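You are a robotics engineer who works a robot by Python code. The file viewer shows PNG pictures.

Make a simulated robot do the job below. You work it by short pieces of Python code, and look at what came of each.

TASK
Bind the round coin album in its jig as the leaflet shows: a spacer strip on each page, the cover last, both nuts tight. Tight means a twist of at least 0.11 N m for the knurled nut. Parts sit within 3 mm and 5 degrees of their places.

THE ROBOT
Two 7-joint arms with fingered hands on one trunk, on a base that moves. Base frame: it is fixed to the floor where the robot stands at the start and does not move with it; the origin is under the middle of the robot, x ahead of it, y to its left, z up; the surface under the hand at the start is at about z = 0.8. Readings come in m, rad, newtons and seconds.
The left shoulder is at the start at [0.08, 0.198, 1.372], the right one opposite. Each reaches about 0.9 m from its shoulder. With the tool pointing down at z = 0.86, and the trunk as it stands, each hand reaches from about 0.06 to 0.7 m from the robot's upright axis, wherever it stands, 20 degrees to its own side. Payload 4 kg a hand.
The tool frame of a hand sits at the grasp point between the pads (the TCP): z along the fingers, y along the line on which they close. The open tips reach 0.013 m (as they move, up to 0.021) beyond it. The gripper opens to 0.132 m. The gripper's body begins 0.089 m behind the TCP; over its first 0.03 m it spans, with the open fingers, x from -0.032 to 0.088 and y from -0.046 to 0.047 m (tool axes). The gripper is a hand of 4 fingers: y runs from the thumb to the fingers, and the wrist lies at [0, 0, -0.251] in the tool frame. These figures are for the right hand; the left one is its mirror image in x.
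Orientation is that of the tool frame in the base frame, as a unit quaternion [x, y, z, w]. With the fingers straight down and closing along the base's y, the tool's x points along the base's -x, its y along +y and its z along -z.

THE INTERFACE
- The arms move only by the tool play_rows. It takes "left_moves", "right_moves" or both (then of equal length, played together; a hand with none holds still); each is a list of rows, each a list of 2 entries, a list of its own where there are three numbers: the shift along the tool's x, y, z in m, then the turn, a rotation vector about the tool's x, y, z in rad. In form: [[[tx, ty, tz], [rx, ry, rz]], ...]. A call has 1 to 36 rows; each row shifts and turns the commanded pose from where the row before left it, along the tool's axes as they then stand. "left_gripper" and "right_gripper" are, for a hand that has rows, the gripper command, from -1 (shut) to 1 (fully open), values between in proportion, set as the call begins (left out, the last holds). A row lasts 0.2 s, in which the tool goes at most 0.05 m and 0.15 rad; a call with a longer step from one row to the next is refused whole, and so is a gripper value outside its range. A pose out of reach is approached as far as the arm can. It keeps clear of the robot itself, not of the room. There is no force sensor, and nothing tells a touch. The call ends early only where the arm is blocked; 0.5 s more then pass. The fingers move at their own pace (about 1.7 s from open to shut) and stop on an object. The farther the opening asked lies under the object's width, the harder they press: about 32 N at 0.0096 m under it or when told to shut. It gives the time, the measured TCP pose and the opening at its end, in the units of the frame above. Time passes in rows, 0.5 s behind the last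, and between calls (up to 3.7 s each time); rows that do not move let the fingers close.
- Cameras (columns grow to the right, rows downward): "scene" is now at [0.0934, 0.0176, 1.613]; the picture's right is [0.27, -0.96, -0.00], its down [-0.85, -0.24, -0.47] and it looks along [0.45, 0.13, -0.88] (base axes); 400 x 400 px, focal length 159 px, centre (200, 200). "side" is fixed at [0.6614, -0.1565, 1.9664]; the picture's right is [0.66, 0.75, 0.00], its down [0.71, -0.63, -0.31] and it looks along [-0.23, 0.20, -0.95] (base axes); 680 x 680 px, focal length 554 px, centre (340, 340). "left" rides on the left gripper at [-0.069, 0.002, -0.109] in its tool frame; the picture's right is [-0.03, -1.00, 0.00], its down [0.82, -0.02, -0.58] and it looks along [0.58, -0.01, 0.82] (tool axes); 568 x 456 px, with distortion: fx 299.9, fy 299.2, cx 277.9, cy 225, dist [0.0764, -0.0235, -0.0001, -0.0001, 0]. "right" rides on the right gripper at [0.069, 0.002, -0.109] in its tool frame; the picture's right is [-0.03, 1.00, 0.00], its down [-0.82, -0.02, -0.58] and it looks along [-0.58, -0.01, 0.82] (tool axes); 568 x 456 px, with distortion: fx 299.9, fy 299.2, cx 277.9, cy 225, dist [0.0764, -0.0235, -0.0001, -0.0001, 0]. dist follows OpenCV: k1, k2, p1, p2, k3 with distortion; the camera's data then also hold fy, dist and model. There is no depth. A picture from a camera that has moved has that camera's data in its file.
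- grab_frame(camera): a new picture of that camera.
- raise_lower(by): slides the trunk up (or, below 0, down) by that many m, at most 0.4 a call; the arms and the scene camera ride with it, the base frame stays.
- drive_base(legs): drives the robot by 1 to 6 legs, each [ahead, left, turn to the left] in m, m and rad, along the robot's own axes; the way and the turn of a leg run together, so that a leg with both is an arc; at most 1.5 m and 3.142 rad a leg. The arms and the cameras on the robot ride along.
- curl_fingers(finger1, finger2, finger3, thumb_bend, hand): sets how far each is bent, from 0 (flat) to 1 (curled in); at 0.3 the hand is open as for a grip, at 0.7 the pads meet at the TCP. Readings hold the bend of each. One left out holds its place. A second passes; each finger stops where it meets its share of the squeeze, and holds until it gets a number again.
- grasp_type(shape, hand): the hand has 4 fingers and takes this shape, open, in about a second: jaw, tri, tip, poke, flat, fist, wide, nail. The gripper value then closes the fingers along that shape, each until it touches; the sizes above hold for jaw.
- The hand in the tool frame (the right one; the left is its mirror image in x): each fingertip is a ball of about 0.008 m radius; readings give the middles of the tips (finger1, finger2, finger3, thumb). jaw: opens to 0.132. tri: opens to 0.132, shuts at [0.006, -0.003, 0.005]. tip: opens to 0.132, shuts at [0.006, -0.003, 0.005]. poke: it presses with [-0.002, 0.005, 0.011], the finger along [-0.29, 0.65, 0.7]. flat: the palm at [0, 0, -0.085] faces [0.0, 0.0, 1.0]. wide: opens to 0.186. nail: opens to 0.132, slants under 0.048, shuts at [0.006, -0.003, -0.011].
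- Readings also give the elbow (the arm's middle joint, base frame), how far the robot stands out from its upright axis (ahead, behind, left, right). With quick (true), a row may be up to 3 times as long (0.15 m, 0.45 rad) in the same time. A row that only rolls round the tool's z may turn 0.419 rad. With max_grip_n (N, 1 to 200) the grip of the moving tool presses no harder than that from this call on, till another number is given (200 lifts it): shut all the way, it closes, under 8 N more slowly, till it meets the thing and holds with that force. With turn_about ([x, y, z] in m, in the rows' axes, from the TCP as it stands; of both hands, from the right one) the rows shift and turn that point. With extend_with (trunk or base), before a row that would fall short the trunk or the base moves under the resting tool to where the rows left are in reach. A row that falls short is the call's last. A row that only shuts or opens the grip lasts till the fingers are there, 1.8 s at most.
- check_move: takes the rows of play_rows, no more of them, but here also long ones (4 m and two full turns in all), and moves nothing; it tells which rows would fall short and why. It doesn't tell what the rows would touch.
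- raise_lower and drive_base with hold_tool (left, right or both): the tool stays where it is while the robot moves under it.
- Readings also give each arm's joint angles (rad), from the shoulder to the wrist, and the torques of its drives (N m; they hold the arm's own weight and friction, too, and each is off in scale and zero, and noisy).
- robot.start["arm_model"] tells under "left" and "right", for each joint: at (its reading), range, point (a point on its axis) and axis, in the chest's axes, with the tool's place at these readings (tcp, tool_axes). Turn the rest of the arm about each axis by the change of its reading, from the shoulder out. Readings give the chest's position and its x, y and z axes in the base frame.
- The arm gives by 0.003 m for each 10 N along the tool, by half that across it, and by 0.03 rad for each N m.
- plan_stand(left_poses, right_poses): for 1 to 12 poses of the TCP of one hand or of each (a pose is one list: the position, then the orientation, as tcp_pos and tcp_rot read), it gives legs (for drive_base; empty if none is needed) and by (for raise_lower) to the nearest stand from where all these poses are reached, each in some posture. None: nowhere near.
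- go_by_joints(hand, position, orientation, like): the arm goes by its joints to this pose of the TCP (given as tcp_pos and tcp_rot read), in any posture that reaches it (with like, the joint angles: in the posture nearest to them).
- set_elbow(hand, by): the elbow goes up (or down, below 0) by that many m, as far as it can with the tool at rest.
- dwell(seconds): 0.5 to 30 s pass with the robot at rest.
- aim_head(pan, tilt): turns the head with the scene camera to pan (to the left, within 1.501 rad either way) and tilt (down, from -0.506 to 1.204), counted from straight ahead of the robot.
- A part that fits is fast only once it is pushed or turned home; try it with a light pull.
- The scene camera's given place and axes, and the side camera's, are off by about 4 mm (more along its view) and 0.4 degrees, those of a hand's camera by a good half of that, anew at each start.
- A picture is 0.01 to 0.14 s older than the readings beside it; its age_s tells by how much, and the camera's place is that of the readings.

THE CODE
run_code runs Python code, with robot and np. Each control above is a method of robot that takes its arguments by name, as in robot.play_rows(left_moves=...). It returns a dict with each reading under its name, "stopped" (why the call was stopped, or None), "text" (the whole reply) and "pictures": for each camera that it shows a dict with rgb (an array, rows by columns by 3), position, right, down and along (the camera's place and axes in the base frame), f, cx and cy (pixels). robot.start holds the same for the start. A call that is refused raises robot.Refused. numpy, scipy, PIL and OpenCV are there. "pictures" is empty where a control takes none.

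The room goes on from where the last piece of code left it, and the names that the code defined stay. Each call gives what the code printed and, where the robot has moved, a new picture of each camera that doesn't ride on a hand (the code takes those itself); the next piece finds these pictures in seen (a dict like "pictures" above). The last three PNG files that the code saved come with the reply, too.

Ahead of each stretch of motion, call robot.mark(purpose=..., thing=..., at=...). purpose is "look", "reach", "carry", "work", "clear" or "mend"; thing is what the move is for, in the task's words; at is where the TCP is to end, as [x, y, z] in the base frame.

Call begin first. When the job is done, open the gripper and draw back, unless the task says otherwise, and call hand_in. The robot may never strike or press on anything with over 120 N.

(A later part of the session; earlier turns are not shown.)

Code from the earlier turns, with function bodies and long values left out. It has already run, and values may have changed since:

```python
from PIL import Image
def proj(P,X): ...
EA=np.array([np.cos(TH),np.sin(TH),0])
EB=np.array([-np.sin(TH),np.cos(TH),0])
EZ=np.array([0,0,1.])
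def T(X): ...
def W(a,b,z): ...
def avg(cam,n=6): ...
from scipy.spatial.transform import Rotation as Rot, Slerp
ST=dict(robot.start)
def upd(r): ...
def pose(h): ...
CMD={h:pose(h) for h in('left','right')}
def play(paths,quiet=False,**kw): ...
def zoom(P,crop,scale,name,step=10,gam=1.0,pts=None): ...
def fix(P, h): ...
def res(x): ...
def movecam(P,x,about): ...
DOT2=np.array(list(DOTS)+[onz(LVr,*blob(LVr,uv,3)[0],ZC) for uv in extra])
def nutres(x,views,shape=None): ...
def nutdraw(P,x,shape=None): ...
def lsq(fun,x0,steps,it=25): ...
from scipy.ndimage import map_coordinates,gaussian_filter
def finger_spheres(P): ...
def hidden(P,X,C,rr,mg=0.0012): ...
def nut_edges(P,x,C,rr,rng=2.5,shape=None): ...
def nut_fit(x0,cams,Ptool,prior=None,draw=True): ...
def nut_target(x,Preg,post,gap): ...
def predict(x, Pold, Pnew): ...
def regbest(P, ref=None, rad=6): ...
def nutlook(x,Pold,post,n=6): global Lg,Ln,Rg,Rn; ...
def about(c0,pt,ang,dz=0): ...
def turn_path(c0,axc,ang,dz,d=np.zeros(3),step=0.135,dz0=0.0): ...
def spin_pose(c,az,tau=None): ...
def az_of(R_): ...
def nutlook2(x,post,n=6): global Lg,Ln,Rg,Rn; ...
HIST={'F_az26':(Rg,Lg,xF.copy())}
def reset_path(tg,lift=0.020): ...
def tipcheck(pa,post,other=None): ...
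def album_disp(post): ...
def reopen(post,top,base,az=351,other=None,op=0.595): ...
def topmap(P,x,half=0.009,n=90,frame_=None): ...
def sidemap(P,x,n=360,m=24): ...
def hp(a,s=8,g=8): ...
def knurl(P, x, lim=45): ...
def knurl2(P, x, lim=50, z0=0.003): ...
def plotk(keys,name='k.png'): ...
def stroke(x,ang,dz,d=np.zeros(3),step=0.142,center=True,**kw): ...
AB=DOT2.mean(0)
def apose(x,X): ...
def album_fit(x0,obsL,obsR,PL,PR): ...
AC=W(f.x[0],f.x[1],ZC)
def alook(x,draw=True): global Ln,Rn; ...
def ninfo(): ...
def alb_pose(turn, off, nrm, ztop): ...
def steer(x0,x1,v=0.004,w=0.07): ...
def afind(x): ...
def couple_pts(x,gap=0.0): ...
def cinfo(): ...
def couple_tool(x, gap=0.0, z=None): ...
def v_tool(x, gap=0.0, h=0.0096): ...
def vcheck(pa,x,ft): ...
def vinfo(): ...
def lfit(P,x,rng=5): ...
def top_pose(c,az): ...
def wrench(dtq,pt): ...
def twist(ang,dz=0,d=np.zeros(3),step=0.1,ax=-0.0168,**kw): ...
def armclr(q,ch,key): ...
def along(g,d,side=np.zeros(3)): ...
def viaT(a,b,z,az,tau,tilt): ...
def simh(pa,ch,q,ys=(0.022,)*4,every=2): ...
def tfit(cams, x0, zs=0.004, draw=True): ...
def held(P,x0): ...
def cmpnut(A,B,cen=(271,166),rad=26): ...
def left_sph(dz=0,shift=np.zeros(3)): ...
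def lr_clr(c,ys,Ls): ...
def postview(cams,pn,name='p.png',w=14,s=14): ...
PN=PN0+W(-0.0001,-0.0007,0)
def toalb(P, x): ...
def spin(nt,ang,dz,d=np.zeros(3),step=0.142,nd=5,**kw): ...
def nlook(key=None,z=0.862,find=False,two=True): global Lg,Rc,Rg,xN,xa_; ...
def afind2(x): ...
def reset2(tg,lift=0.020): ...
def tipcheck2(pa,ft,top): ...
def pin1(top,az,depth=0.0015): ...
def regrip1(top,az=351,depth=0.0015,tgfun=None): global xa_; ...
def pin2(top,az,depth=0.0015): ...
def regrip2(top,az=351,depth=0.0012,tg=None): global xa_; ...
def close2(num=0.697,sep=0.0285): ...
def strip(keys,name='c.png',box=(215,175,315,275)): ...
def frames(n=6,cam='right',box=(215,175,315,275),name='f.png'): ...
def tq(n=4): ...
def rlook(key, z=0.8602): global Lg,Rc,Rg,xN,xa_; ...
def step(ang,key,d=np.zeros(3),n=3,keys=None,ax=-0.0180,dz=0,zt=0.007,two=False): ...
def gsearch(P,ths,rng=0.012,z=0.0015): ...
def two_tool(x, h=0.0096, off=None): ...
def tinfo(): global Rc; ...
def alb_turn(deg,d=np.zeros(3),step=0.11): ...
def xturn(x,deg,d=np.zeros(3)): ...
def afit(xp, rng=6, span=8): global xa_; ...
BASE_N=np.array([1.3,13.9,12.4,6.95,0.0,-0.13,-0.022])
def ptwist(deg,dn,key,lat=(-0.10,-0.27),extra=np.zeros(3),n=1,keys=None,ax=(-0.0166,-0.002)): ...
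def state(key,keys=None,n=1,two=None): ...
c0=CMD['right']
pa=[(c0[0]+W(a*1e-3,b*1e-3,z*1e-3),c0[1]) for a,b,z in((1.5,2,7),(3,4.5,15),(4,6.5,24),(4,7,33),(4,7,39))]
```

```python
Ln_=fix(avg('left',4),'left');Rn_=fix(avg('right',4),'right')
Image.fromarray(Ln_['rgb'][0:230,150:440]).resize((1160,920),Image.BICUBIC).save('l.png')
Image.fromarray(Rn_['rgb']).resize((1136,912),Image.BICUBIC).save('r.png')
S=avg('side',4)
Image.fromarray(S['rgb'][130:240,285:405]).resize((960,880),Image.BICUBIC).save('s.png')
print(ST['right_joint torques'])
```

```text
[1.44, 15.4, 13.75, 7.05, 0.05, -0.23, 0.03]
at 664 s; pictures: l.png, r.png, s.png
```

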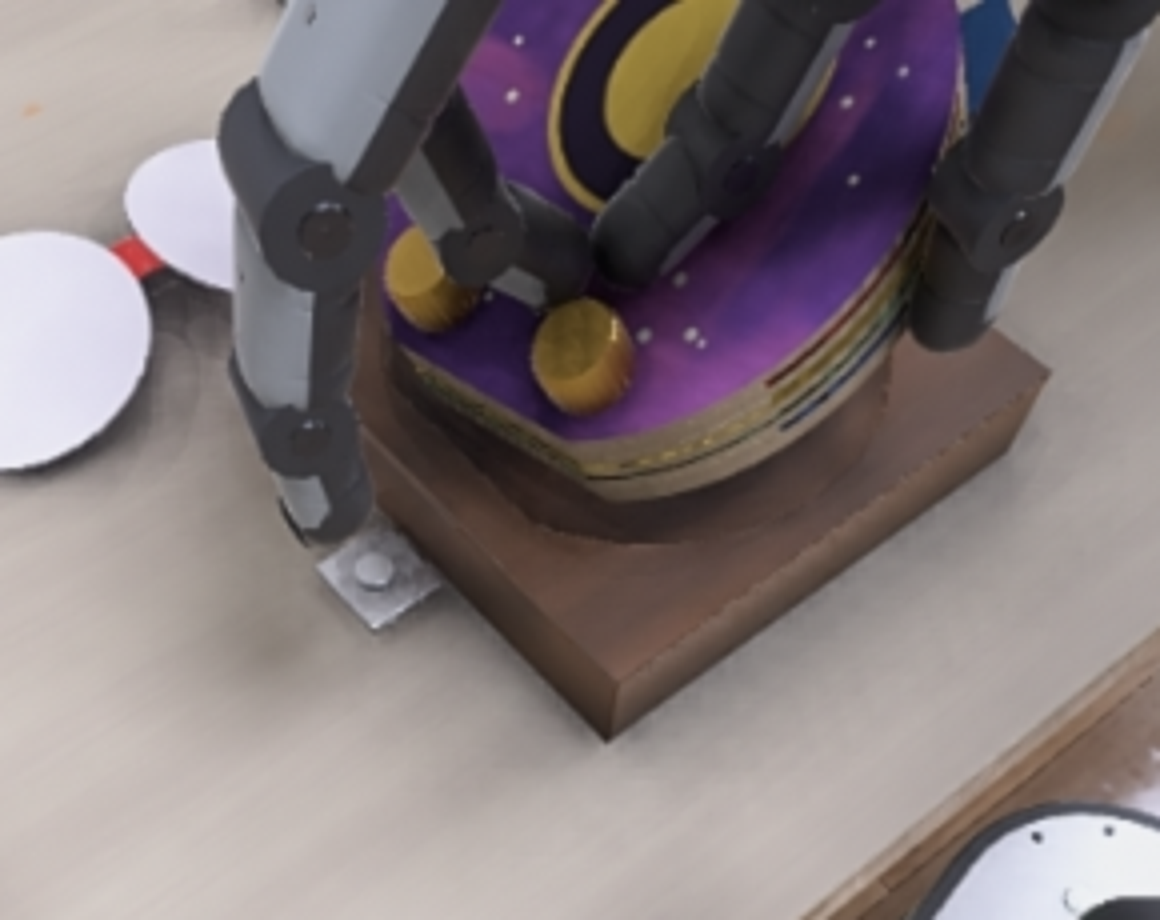

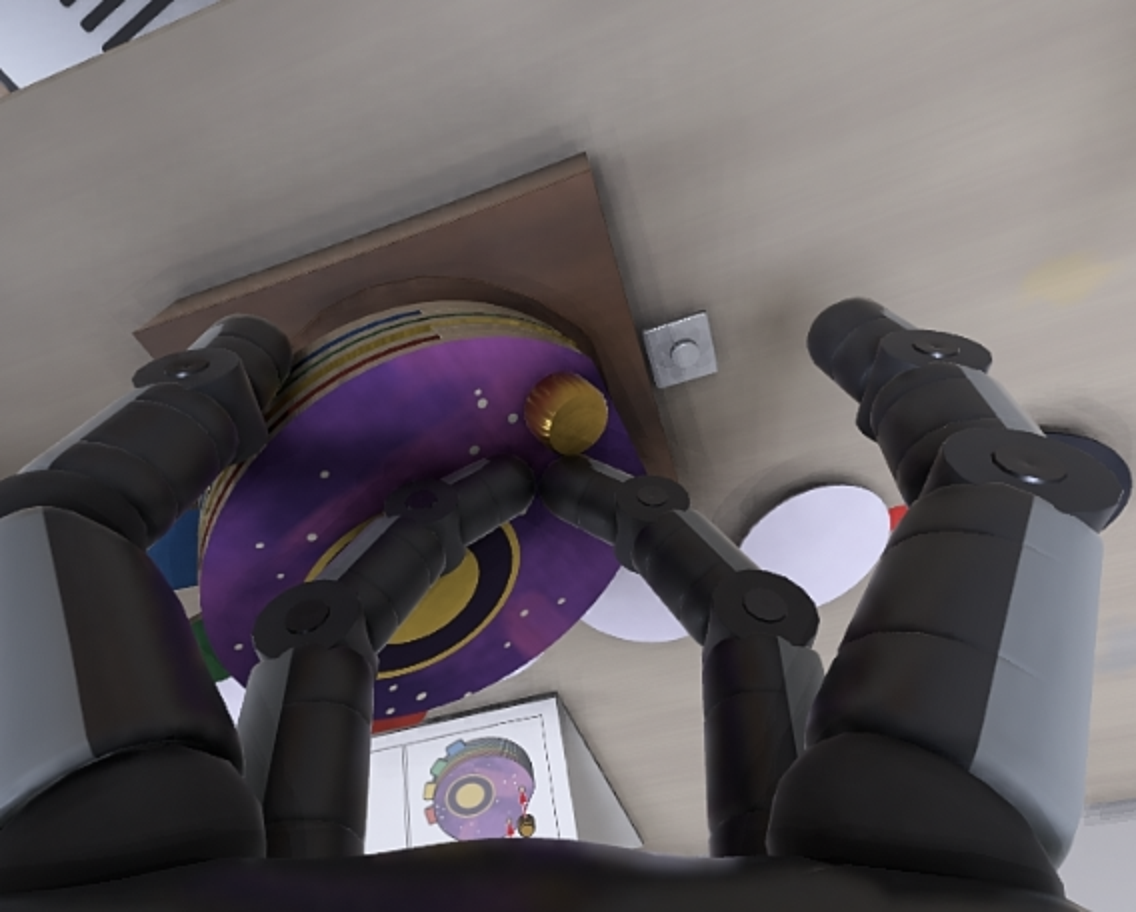

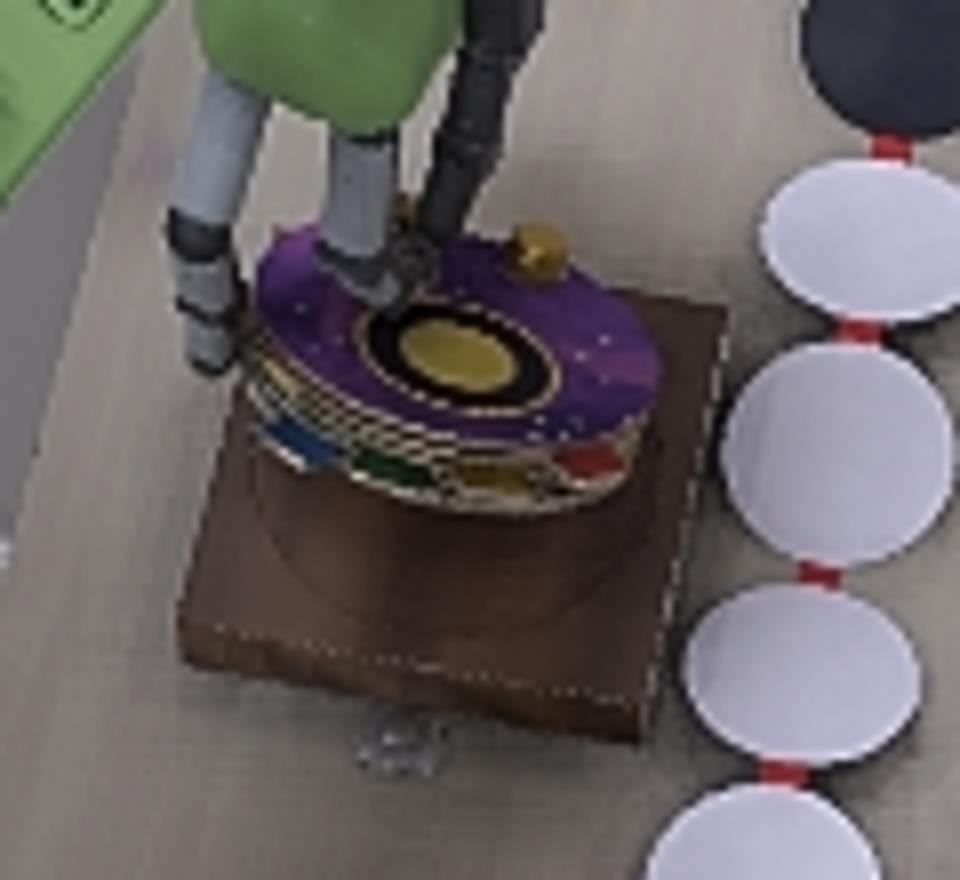

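```python
def tilt_pose(th,turn=-4,da=0,db=0,hb=0.265,hz=0.825):
    x=alb_pose(turn,(0,0),(0,0),0.8601);h=W(0.2876,hb,hz);ax=Rot.from_rotvec(EZ*np.radians(turn)).apply(EA);Rt=Rot.from_rotvec(-ax*np.radians(th))
    y=x.copy();y[:3]=(Rt*Rot.from_rotvec(x[:3])).as_rotvec();c=h+Rt.apply(apose(x,AC)-h)+W(da,db,0);y[3:6]+=c-apose(y,AC);return y
def score(P):
    g=gaussian_filter(P['rgb'][...,1].astype(float),1.0)-gaussian_filter(P['rgb'][...,1].astype(float),3.0);best=(-1,None)
    for th in np.arange(20,55,1.0):
        for turn in np.arange(-16,12,2.0):
            X=apose(tilt_pose(th,turn),DOT2)
            for da in np.arange(-0.008,0.0081,0.001):
                db=np.arange(-0.008,0.0081,0.001);uv=proj(P,X[None]+da*EA+db[:,None,None]*EB);s=np.clip(map_coordinates(g,[uv[...,1],uv[...,0]],order=1),0,20).sum(1);k=s.argmax()
                if s[k]>best[0]: best=(s[k],(th,turn,da,db[k]))
    print(best);return tilt_pose(*best[1])
xr=lfit(Rn_,score(Rn_));xl=lfit(Ln_,score(Ln_))
for x in(xr,xl):
    n=Rot.from_rotvec(x[:3]).as_matrix()@EZ;print('tilt %.1f'%np.degrees(np.arccos(n[2])),T(n),'centre',T(apose(x,AC)))
C,rr=finger_spheres(Rn_);x=np.r_[xr,np.zeros(6)]
Ri=Rot.from_rotvec(x[:3]).inv();Ca=T(AB+Ri.apply(C-AB-x[3:6])-AC)
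for nm,sl in zip(('f1','f2','f3','thumb'),range(0,96,24)):
    print(nm);print(np.round(np.c_[1000*Ca[sl:sl+24:3],1000*np.hypot(Ca[sl:sl+24:3,0],Ca[sl:sl+24:3,1]),np.degrees(np.arctan2(Ca[sl:sl+24:3,1],Ca[sl:sl+24:3,0]))%360,1000*rr[sl:sl+24:3]],1).tolist())
an=np.radians(np.arange(0,360,3))
rim=lambda r_,dz:AC+r_*(np.cos(an)[:,None]*EA+np.sin(an)[:,None]*EB)+EZ*dz
zoom(Rn_,(60,120,360,400),3,'r.png',step=20,gam=0.7,pts=proj(Rn_,apose(x,np.vstack([DOT2,rim(0.060,0),rim(0.060,-0.024)]))))
```

```text
(np.float64(146.42879527848044), (np.float64(35.0), np.float64(-14.0), np.float64(0.005000000000000001), np.float64(-0.007)))
2 max 0.00 turn -13.76 normal [139.  561.7] centre [11.82 14.57 24.74]
(np.float64(133.36443281943576), (np.float64(28.0), np.float64(-16.0), np.float64(-0.007), np.float64(-0.007)))
2 max 0.00 turn -15.78 normal [134.4 452.2] centre [-0.24  7.06 19.98]
tilt 35.4 [0.139  0.5617 0.8156] centre [0.2994 0.2247 0.8735]
tilt 28.1 [0.1344 0.4522 0.8817] centre [0.2873 0.2172 0.8688]
f1
[[-64.3, 64.2, 47.8, 90.8, 135.0, 8.0], [-64.3, 59.2, 56.1, 87.4, 137.4, 8.4], [-64.3, 54.2, 64.4, 84.1, 139.9, 8.9], [-64.4, 48.9, 70.4, 80.8, 142.8, 9.2], [-64.7, 38.0, 80.1, 75.0, 149.6, 9.9], [-65.0, 27.0, 89.8, 70.4, 157.4, 10.5], [-65.5, 14.6, 94.7, 67.1, 167.5, 11.1], [-66.3, -4.2, 102.1, 66.4, 183.6, 11.9]]
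f2
[[-31.3, 15.1, 14.5, 34.7, 154.2, 8.0], [-30.9, 16.8, 24.7, 35.2, 151.4, 8.4], [-30.5, 18.6, 34.9, 35.7, 148.6, 8.9], [-30.2, 18.7, 42.9, 35.5, 148.3, 9.2], [-29.9, 17.1, 56.9, 34.4, 150.3, 9.9], [-29.5, 15.5, 70.9, 33.3, 152.3, 10.5], [-29.8, 5.5, 81.2, 30.3, 169.5, 11.1], [-30.1, -9.5, 96.7, 31.6, 197.5, 11.9]]
f3
[[-32.7, 2.1, 3.9, 32.8, 176.3, 8.0], [-33.2, -8.0, 5.8, 34.1, 193.5, 8.4], [-33.7, -18.0, 7.7, 38.2, 208.1, 8.9], [-34.0, -25.5, 10.5, 42.5, 216.9, 9.2], [-34.5, -37.9, 16.9, 51.2, 227.7, 9.9], [-34.9, -50.3, 23.3, 61.2, 235.2, 10.5], [-34.9, -56.6, 36.0, 66.5, 238.3, 11.1], [-34.8, -66.0, 55.0, 74.6, 242.2, 11.9]]
thumb
[[-72.0, -36.0, -23.8, 80.5, 206.6, 8.0], [-72.1, -42.7, -16.8, 83.8, 210.6, 8.4], [-72.3, -49.3, -9.9, 87.5, 214.3, 8.9], [-72.3, -53.6, -3.3, 90.0, 216.5, 9.2], [-72.2, -59.8, 9.5, 93.8, 219.6, 9.9], [-72.2, -66.1, 22.4, 97.9, 222.5, 10.5], [-71.9, -67.3, 35.7, 98.5, 223.1, 11.1], [-71.4, -69.2, 55.6, 99.4, 224.1, 11.9]]
at 664 s; pictures: r.png
```

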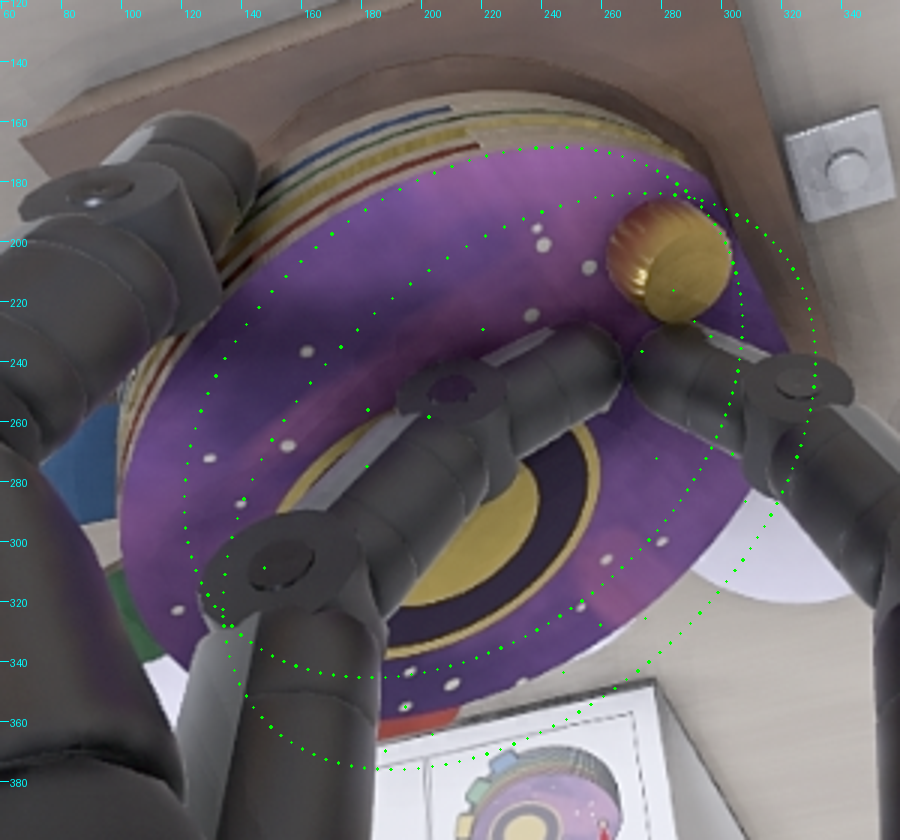

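```python
oR={4:(543,245),5:(589,267),3:(531,315),17:(307,352),15:(288,446),16:(209,458),14:(241,503),13:(178,610),1:(661,541),0:(606,560),9:(581,607),10:(452,685),11:(405,707),12:(410,672)}
oR={k:np.array([60+u/3-0.33,120+v/3-0.33]) for k,(u,v) in oR.items()}
oL={4:(691,334),5:(644,336),3:(680,279),17:(853,180),15:(847,102),16:(903,71),14:(870,43),0:(513,96),9:(518,40)}
oL={k:np.array([150+u/4-0.375,v/4-0.375]) for k,(u,v) in oL.items()}
x,wst=album_fit(np.r_[tilt_pose(35,-4)[:6],np.zeros(6)],oL,oR,Ln_,Rn_);print(wst,np.round(x,4))
Ra=Rot.from_rotvec(x[:3]).as_matrix();n=Ra@EZ;print('tilt %.1f'%np.degrees(np.arccos(n[2])),T(n),'a-axis',T(Ra@EA),'centre',T(apose(x,AC)))
Rc=movecam(Rn_,x[6:],AB);XT=x.copy()
C,rr=finger_spheres(Rc)
Ri=Rot.from_rotvec(x[:3]).inv();Ca=T(AB+Ri.apply(C-AB-x[3:6])-AC)
for nm,sl in zip(('f1','f2','f3','thumb'),range(0,96,24)):
    print(nm);print(np.round(np.c_[1000*Ca[sl:sl+24:3],1000*np.hypot(Ca[sl:sl+24:3,0],Ca[sl:sl+24:3,1]),np.degrees(np.arctan2(Ca[sl:sl+24:3,1],Ca[sl:sl+24:3,0]))%360,1000*rr[sl:sl+24:3]],1).tolist())
print('PN in album',np.round(1000*T(PN-AC),1))
for nm,pt in (('spine near',W(0.2876-0.025,0.2102+0.054,0.826)),('spine far',W(0.2876+0.025,0.2102+0.054,0.826)),('-a rim',W(0.2876-0.06,0.2102,0.826)),('+a rim',W(0.2876+0.06,0.2102,0.826)),('tab side',W(0.2876,0.2102-0.06,0.826))): print(nm,np.round(1000*T(apose(x,pt)-pt),1))
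zoom(Rc,(60,120,360,400),3,'r.png',step=20,gam=0.7,pts=proj(Rc,apose(x,np.vstack([DOT2,rim(0.060,0),rim(0.060,-0.024)]))))
zoom(Ln_,(220,0,440,170),5,'l.png',step=20,gam=0.7,pts=proj(Ln_,apose(x,np.vstack([DOT2,rim(0.060,0),rim(0.060,-0.024)]))))
```

```text
1.2197189312293233 [-0.4859 -0.1446  0.1168 -0.0072  0.0077  0.0328  0.0028  0.0006  0.001  -0.0001  0.0007  0.0031]
tilt 29.0 [0.1409 0.4644 0.8744] a-axis [ 0.9782  0.0707 -0.1951] centre [0.2857 0.2203 0.8796]
f1
[[-21.9, 91.3, 40.7, 93.9, 103.5, 8.0], [-23.6, 87.6, 49.4, 90.7, 105.0, 8.4], [-25.2, 83.9, 58.2, 87.6, 106.8, 8.9], [-27.2, 79.6, 64.8, 84.1, 108.8, 9.2], [-31.2, 70.7, 75.6, 77.3, 113.8, 9.9], [-35.2, 61.7, 86.4, 71.1, 119.7, 10.5], [-40.1, 50.9, 92.6, 64.8, 128.2, 11.1], [-47.4, 34.6, 101.9, 58.7, 143.9, 11.9]]
f2
[[-9.1, 30.3, 13.7, 31.7, 106.7, 8.0], [-7.9, 32.9, 23.6, 33.9, 103.5, 8.4], [-6.8, 35.5, 33.6, 36.2, 100.8, 8.9], [-6.4, 36.4, 41.6, 36.9, 100.0, 9.2], [-6.5, 36.3, 55.7, 36.9, 100.1, 9.9], [-6.5, 36.3, 69.8, 36.9, 100.1, 10.5], [-10.1, 28.2, 81.1, 30.0, 109.7, 11.1], [-15.6, 16.2, 98.1, 22.5, 133.9, 11.9]]
f3
[[-15.2, 17.6, 4.5, 23.3, 130.8, 8.0], [-19.2, 8.7, 7.5, 21.1, 155.7, 8.4], [-23.2, -0.3, 10.5, 23.2, 180.7, 8.9], [-26.2, -6.8, 14.0, 27.0, 194.5, 9.2], [-31.0, -17.4, 21.7, 35.5, 209.3, 9.9], [-35.7, -28.0, 29.5, 45.4, 218.1, 10.5], [-37.8, -32.5, 42.7, 49.8, 220.7, 11.1], [-40.8, -39.2, 62.7, 56.5, 223.8, 11.9]]
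thumb
[[-65.9, -6.8, -19.8, 66.3, 185.9, 8.0], [-68.3, -12.1, -12.3, 69.4, 190.1, 8.4], [-70.7, -17.5, -4.7, 72.9, 193.9, 8.9], [-72.2, -20.7, 2.4, 75.1, 196.0, 9.2], [-74.2, -25.1, 15.8, 78.3, 198.7, 9.9], [-76.2, -29.5, 29.3, 81.7, 201.2, 10.5], [-76.1, -29.3, 42.6, 81.6, 201.1, 11.1], [-76.0, -29.0, 62.7, 81.4, 200.9, 11.9]]
PN in album [-22.4  39.1   7.2]
spine near [-12.7  -8.5  14.5]
spine far [-13.8  -5.    4.7]
-a rim [-3.7 -4.7 45.3]
+a rim [-6.3  3.8 21.9]
tab side [ 4.1  6.6 60.3]
at 664 s; pictures: r.png, l.png
```

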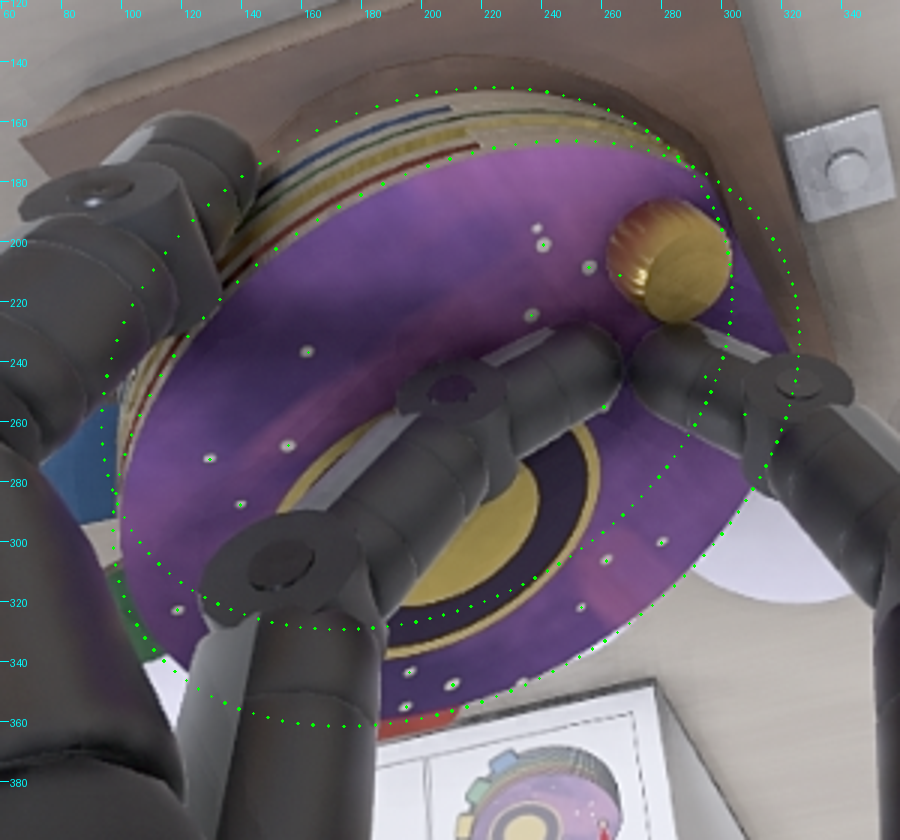

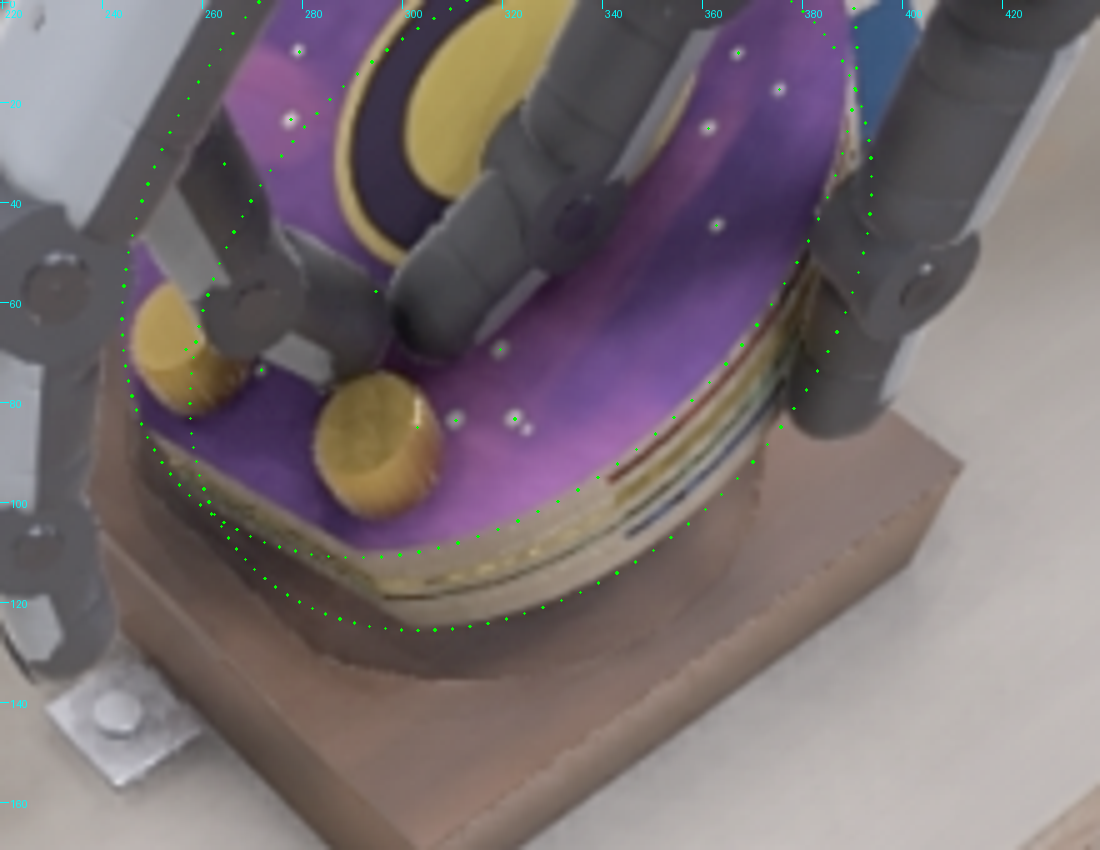

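```python
c0=CMD['right'];d=W(0.005,0.002,-0.010)
pa=[(c0[0]+d*t,c0[1]) for t in(0.1,0.25,0.45,0.65,0.85,1.0)]
robot.mark(purpose='mend',thing='coin album',at=[float(v) for v in pa[-1][0]])
r=play({'right':pa});print(ST['right_fingertips'],ST['right_bend'],ST['right_joint torques'])
def three():
    global Ln_,Rn_
    robot.grab_frame(camera='left');Ln_=fix(avg('left',3),'left');Rn_=fix(avg('right',3),'right')
    Image.fromarray(Ln_['rgb'][0:230,150:440]).resize((1160,920),Image.BICUBIC).save('l.png')
    Image.fromarray(Rn_['rgb']).resize((1136,912),Image.BICUBIC).save('r.png')
    S=avg('side',3);Image.fromarray(S['rgb'][130:240,285:405]).resize((960,880),Image.BICUBIC).save('s.png')
three()
```

```text
left tab [0.1664 0.3513 0.926 ] err mm [-0.1  0.4  0.4] mrad [ 2. -2. -1.] w 0.1323 q [ 1.34 -0.71  1.54  0.64  2.68  2.88  1.33] clr (0.041, 'wallL', 31)
right tab [0.2593 0.252  0.8725] err mm [ 1.1 -1.4 -1.5] mrad [-7. -7.  5.] w 0.1089 q [-1.01  0.28  1.11  0.11  0.55 -1.79  0.5 ] clr (0.116, 'table', 4)
t 666.0 chest [-0.0422 -0.0574  1.342 ]
[[0.0183, 0.0641, 0.0052], [-0.0181, 0.0101, 0.0046], [-0.0185, -0.0107, 0.0061], [0.0183, -0.0596, 0.0052]] [0.36, 0.69, 0.69, 0.41] [1.11, 15.36, 13.8, 7.73, 0.06, -0.02, -0.06]
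at 668 s; pictures: scene, side, l.png, r.png, s.png
```

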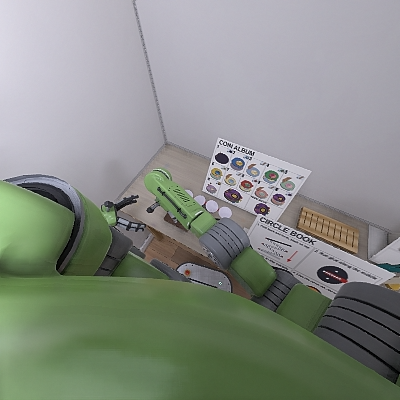

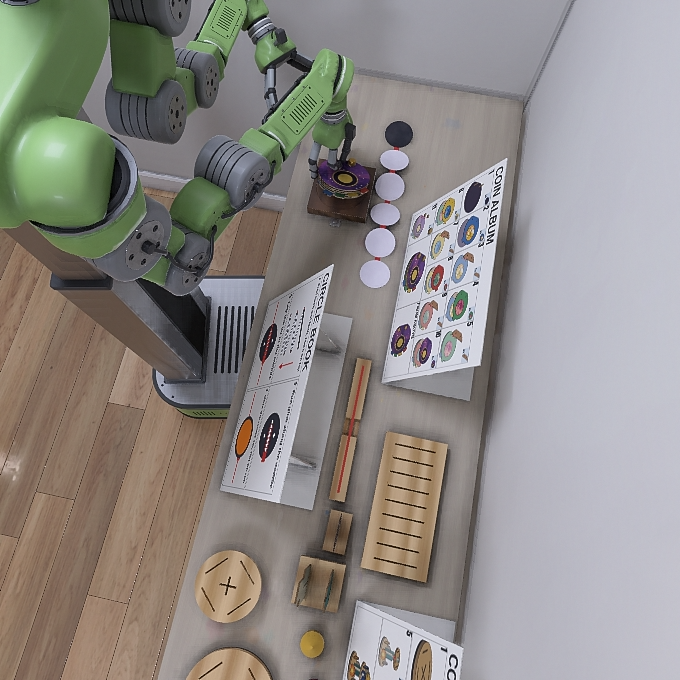

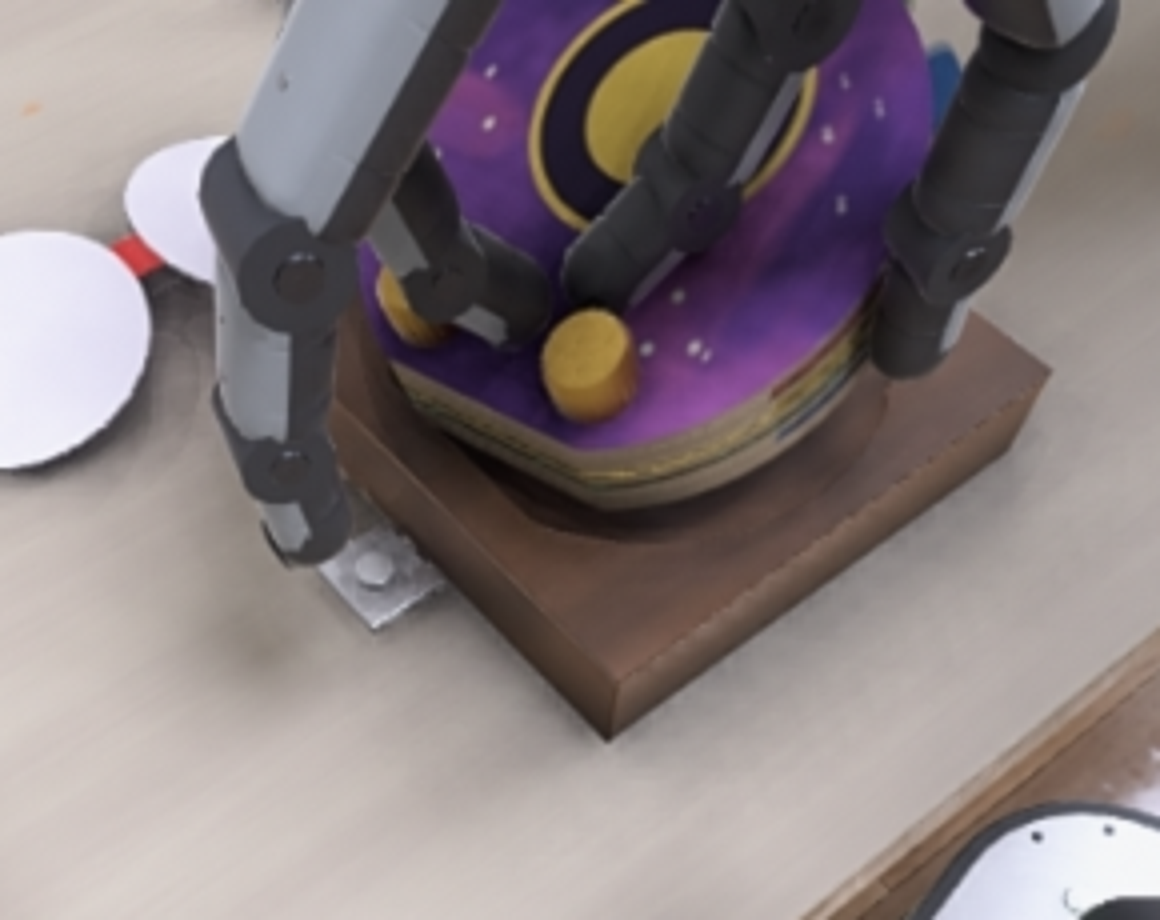

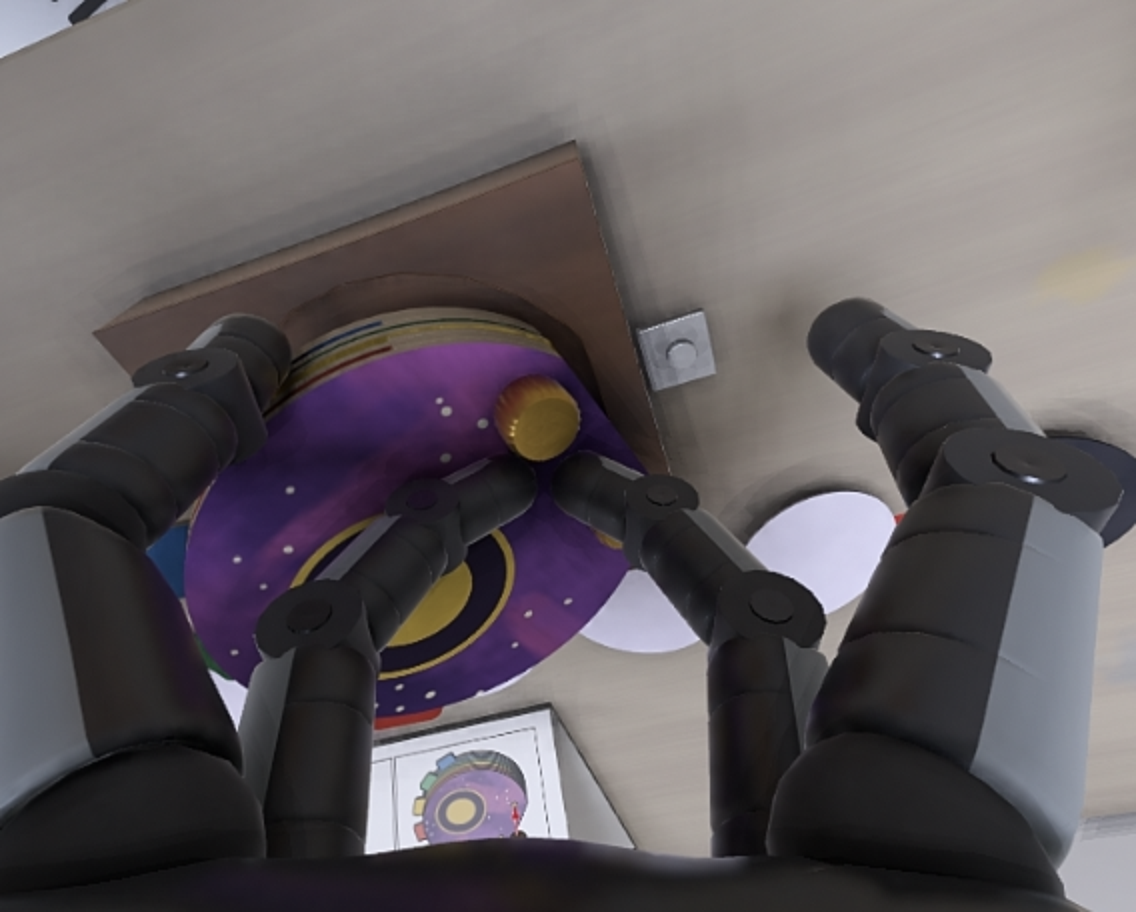

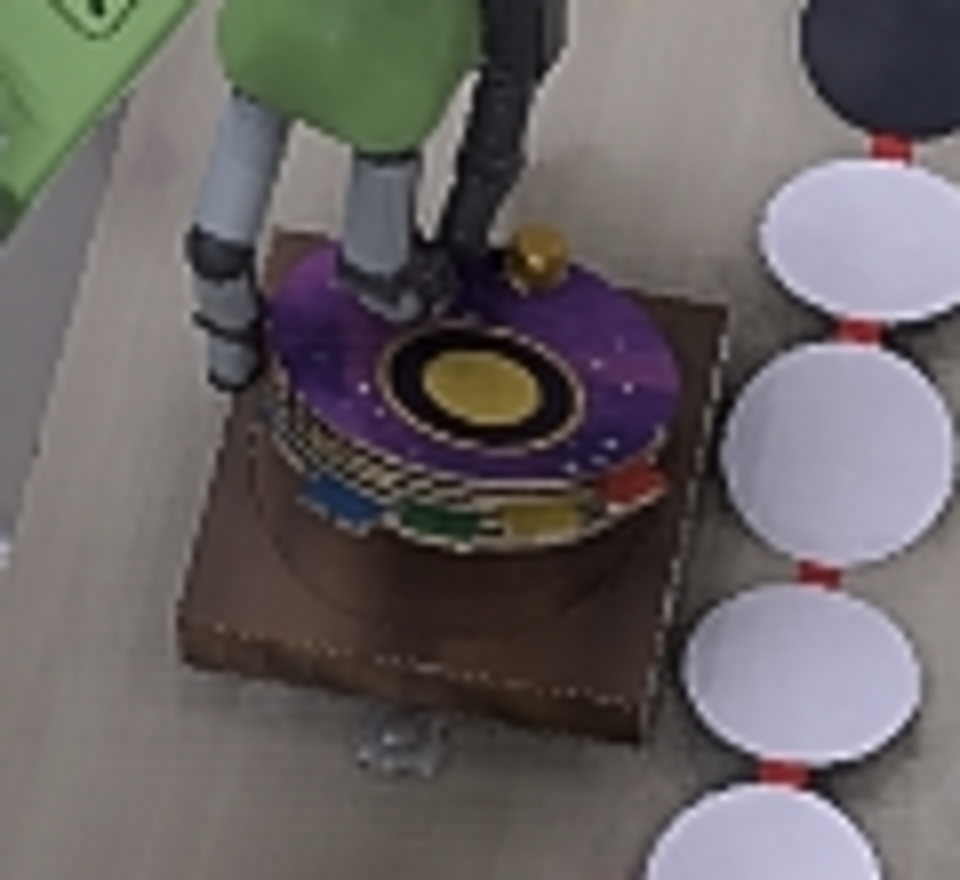

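```python
three()
def fit_from(x0,rngs=(7,5)):
    # fit the album in the right camera from a rough pose, searching over tilt about the spine and turn
    P=Rn_;g=gaussian_filter(P['rgb'][...,1].astype(float),1.0)-gaussian_filter(P['rgb'][...,1].astype(float),3.0);from scipy.optimize import differential_evolution
    gg=gaussian_filter(np.clip(g,0,15),1.5)
    def mk(v):
        y=x0.copy();c=apose(x0,AC);y[:3]=(Rot.from_rotvec(W(*v[:3]))*Rot.from_rotvec(x0[:3])).as_rotvec();y[3:6]+=c+W(*v[3:])-apose(y,AC);return y
    def f(v):
        uv=proj(P,apose(mk(v),DOT2));return -map_coordinates(gg,[uv[:,1],uv[:,0]],order=1).sum()
    s=differential_evolution(f,[(-0.1,0.55),(-0.25,0.15),(-0.25,0.25),(-0.015,0.02),(-0.025,0.01),(-0.035,0.003)],seed=1,popsize=30,maxiter=150,tol=1e-3);print(s.fun);return mk(s.x)
x=fit_from(XT);xr=lfit(Rn_,x);print('tilt %.1f'%np.degrees(np.arccos((Rot.from_rotvec(xr[:3]).as_matrix()@EZ)[2])))
```

```text
-122.96495924890549
1 max 0.00 turn 10.33 normal [-125.8  282.8] centre [ 8.38  5.36 27.01]
tilt 18.0
at 674 s; pictures: l.png, r.png, s.png
```

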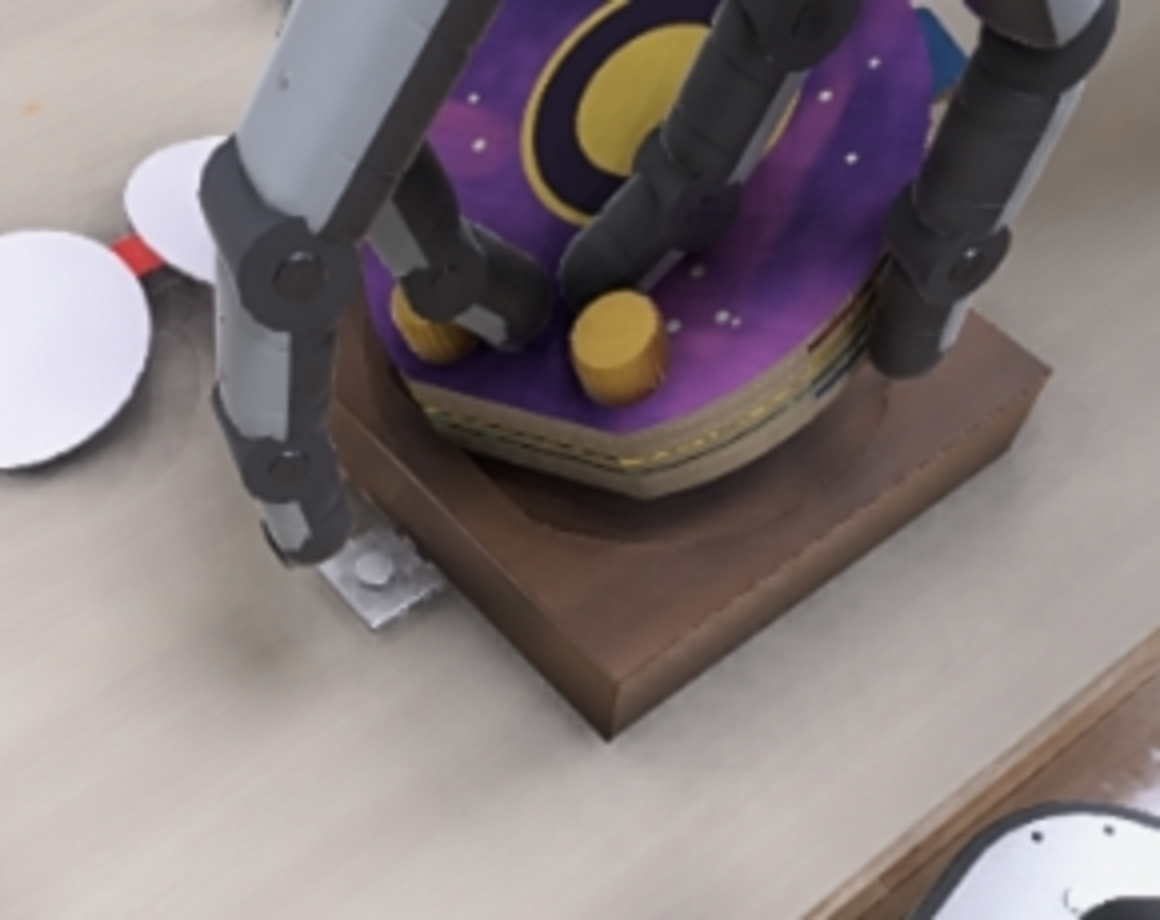

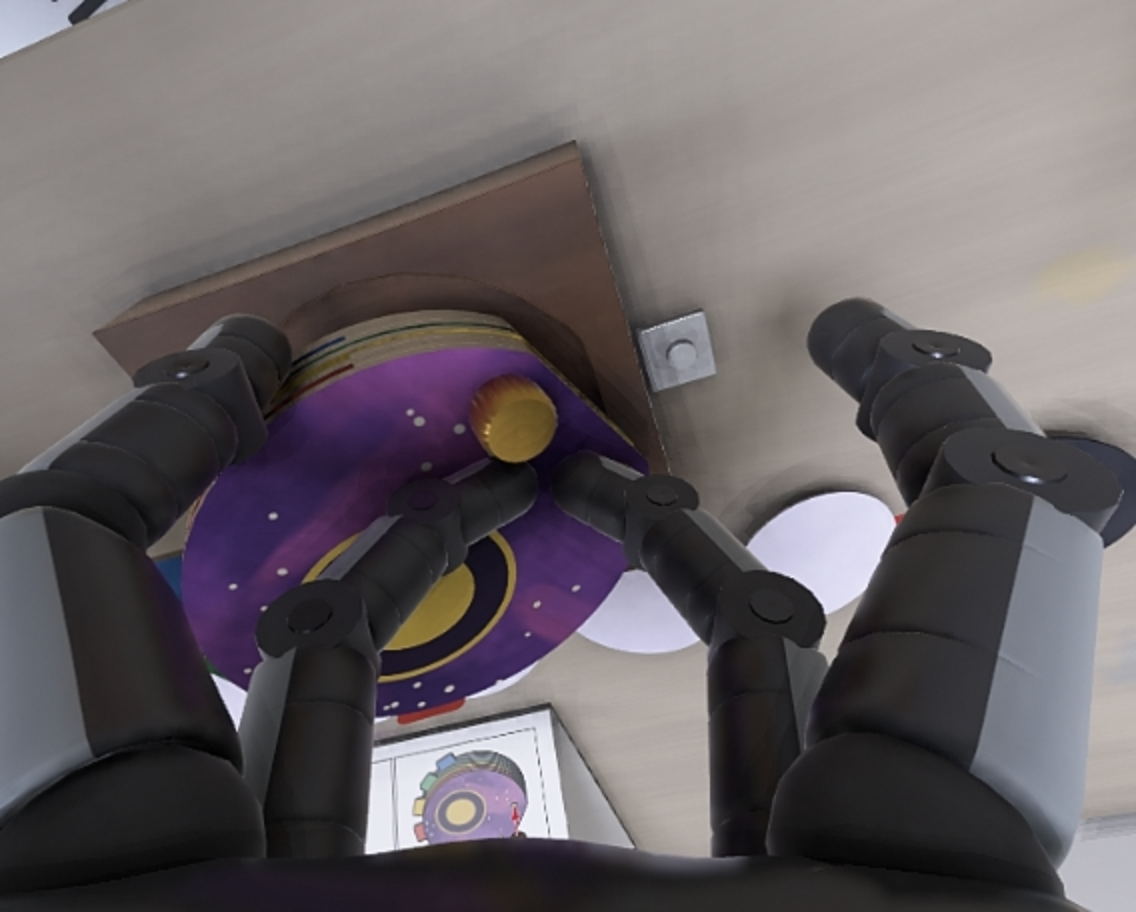

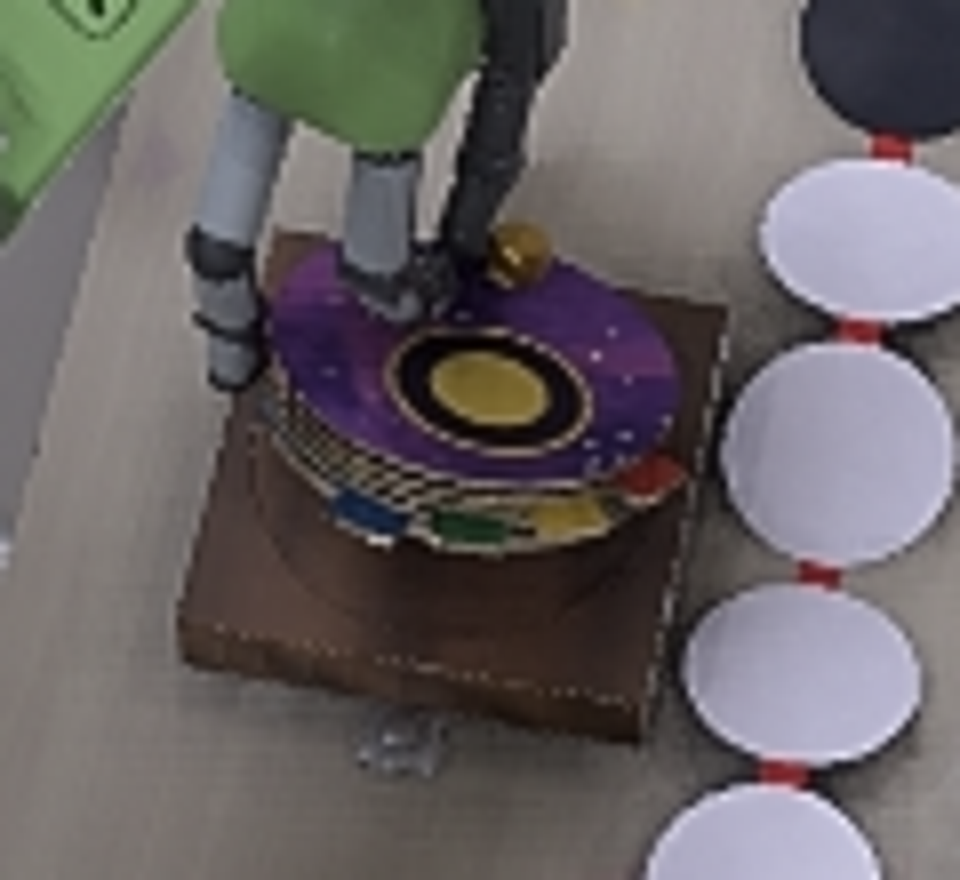

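```python
c0=CMD['right'];d=W(-0.002,0.001,-0.0075)
pa=[(c0[0]+d*t,c0[1]) for t in(0.25,0.65,1.0)]
robot.mark(purpose='mend',thing='coin album',at=[float(v) for v in pa[-1][0]])
r=play({'right':pa})
r=upd(robot.curl_fingers(thumb_bend=0.27,hand='right'));print(ST['right_fingertips'],ST['right_bend'],ST['right_joint torques'])
three()
```

```text
left tab [0.1661 0.3513 0.9259] err mm [-0.3  0.4  0.3] mrad [-1. -2. -2.] w 0.1323 q [ 1.34 -0.71  1.54  0.64  2.68  2.88  1.33] clr (0.041, 'wallL', 31)
right tab [0.257  0.2543 0.8643] err mm [ 0.8 -0.2 -2.2] mrad [ -8. -10.   5.] w 0.1086 q [-1.01  0.29  1.07  0.11  0.54 -1.76  0.5 ] clr (0.108, 'table', 4)
t 675.4 chest [-0.0426 -0.0574  1.342 ]
[[0.0183, 0.0641, 0.0052], [-0.0174, 0.01, 0.0059], [-0.0177, -0.0088, 0.0052], [0.0181, -0.0796, 0.0029]] [0.36, 0.69, 0.69, 0.31] [1.49, 13.83, 12.23, 6.53, -0.01, -0.07, 0.0]
at 679 s; pictures: scene, side, l.png, r.png, s.png
```

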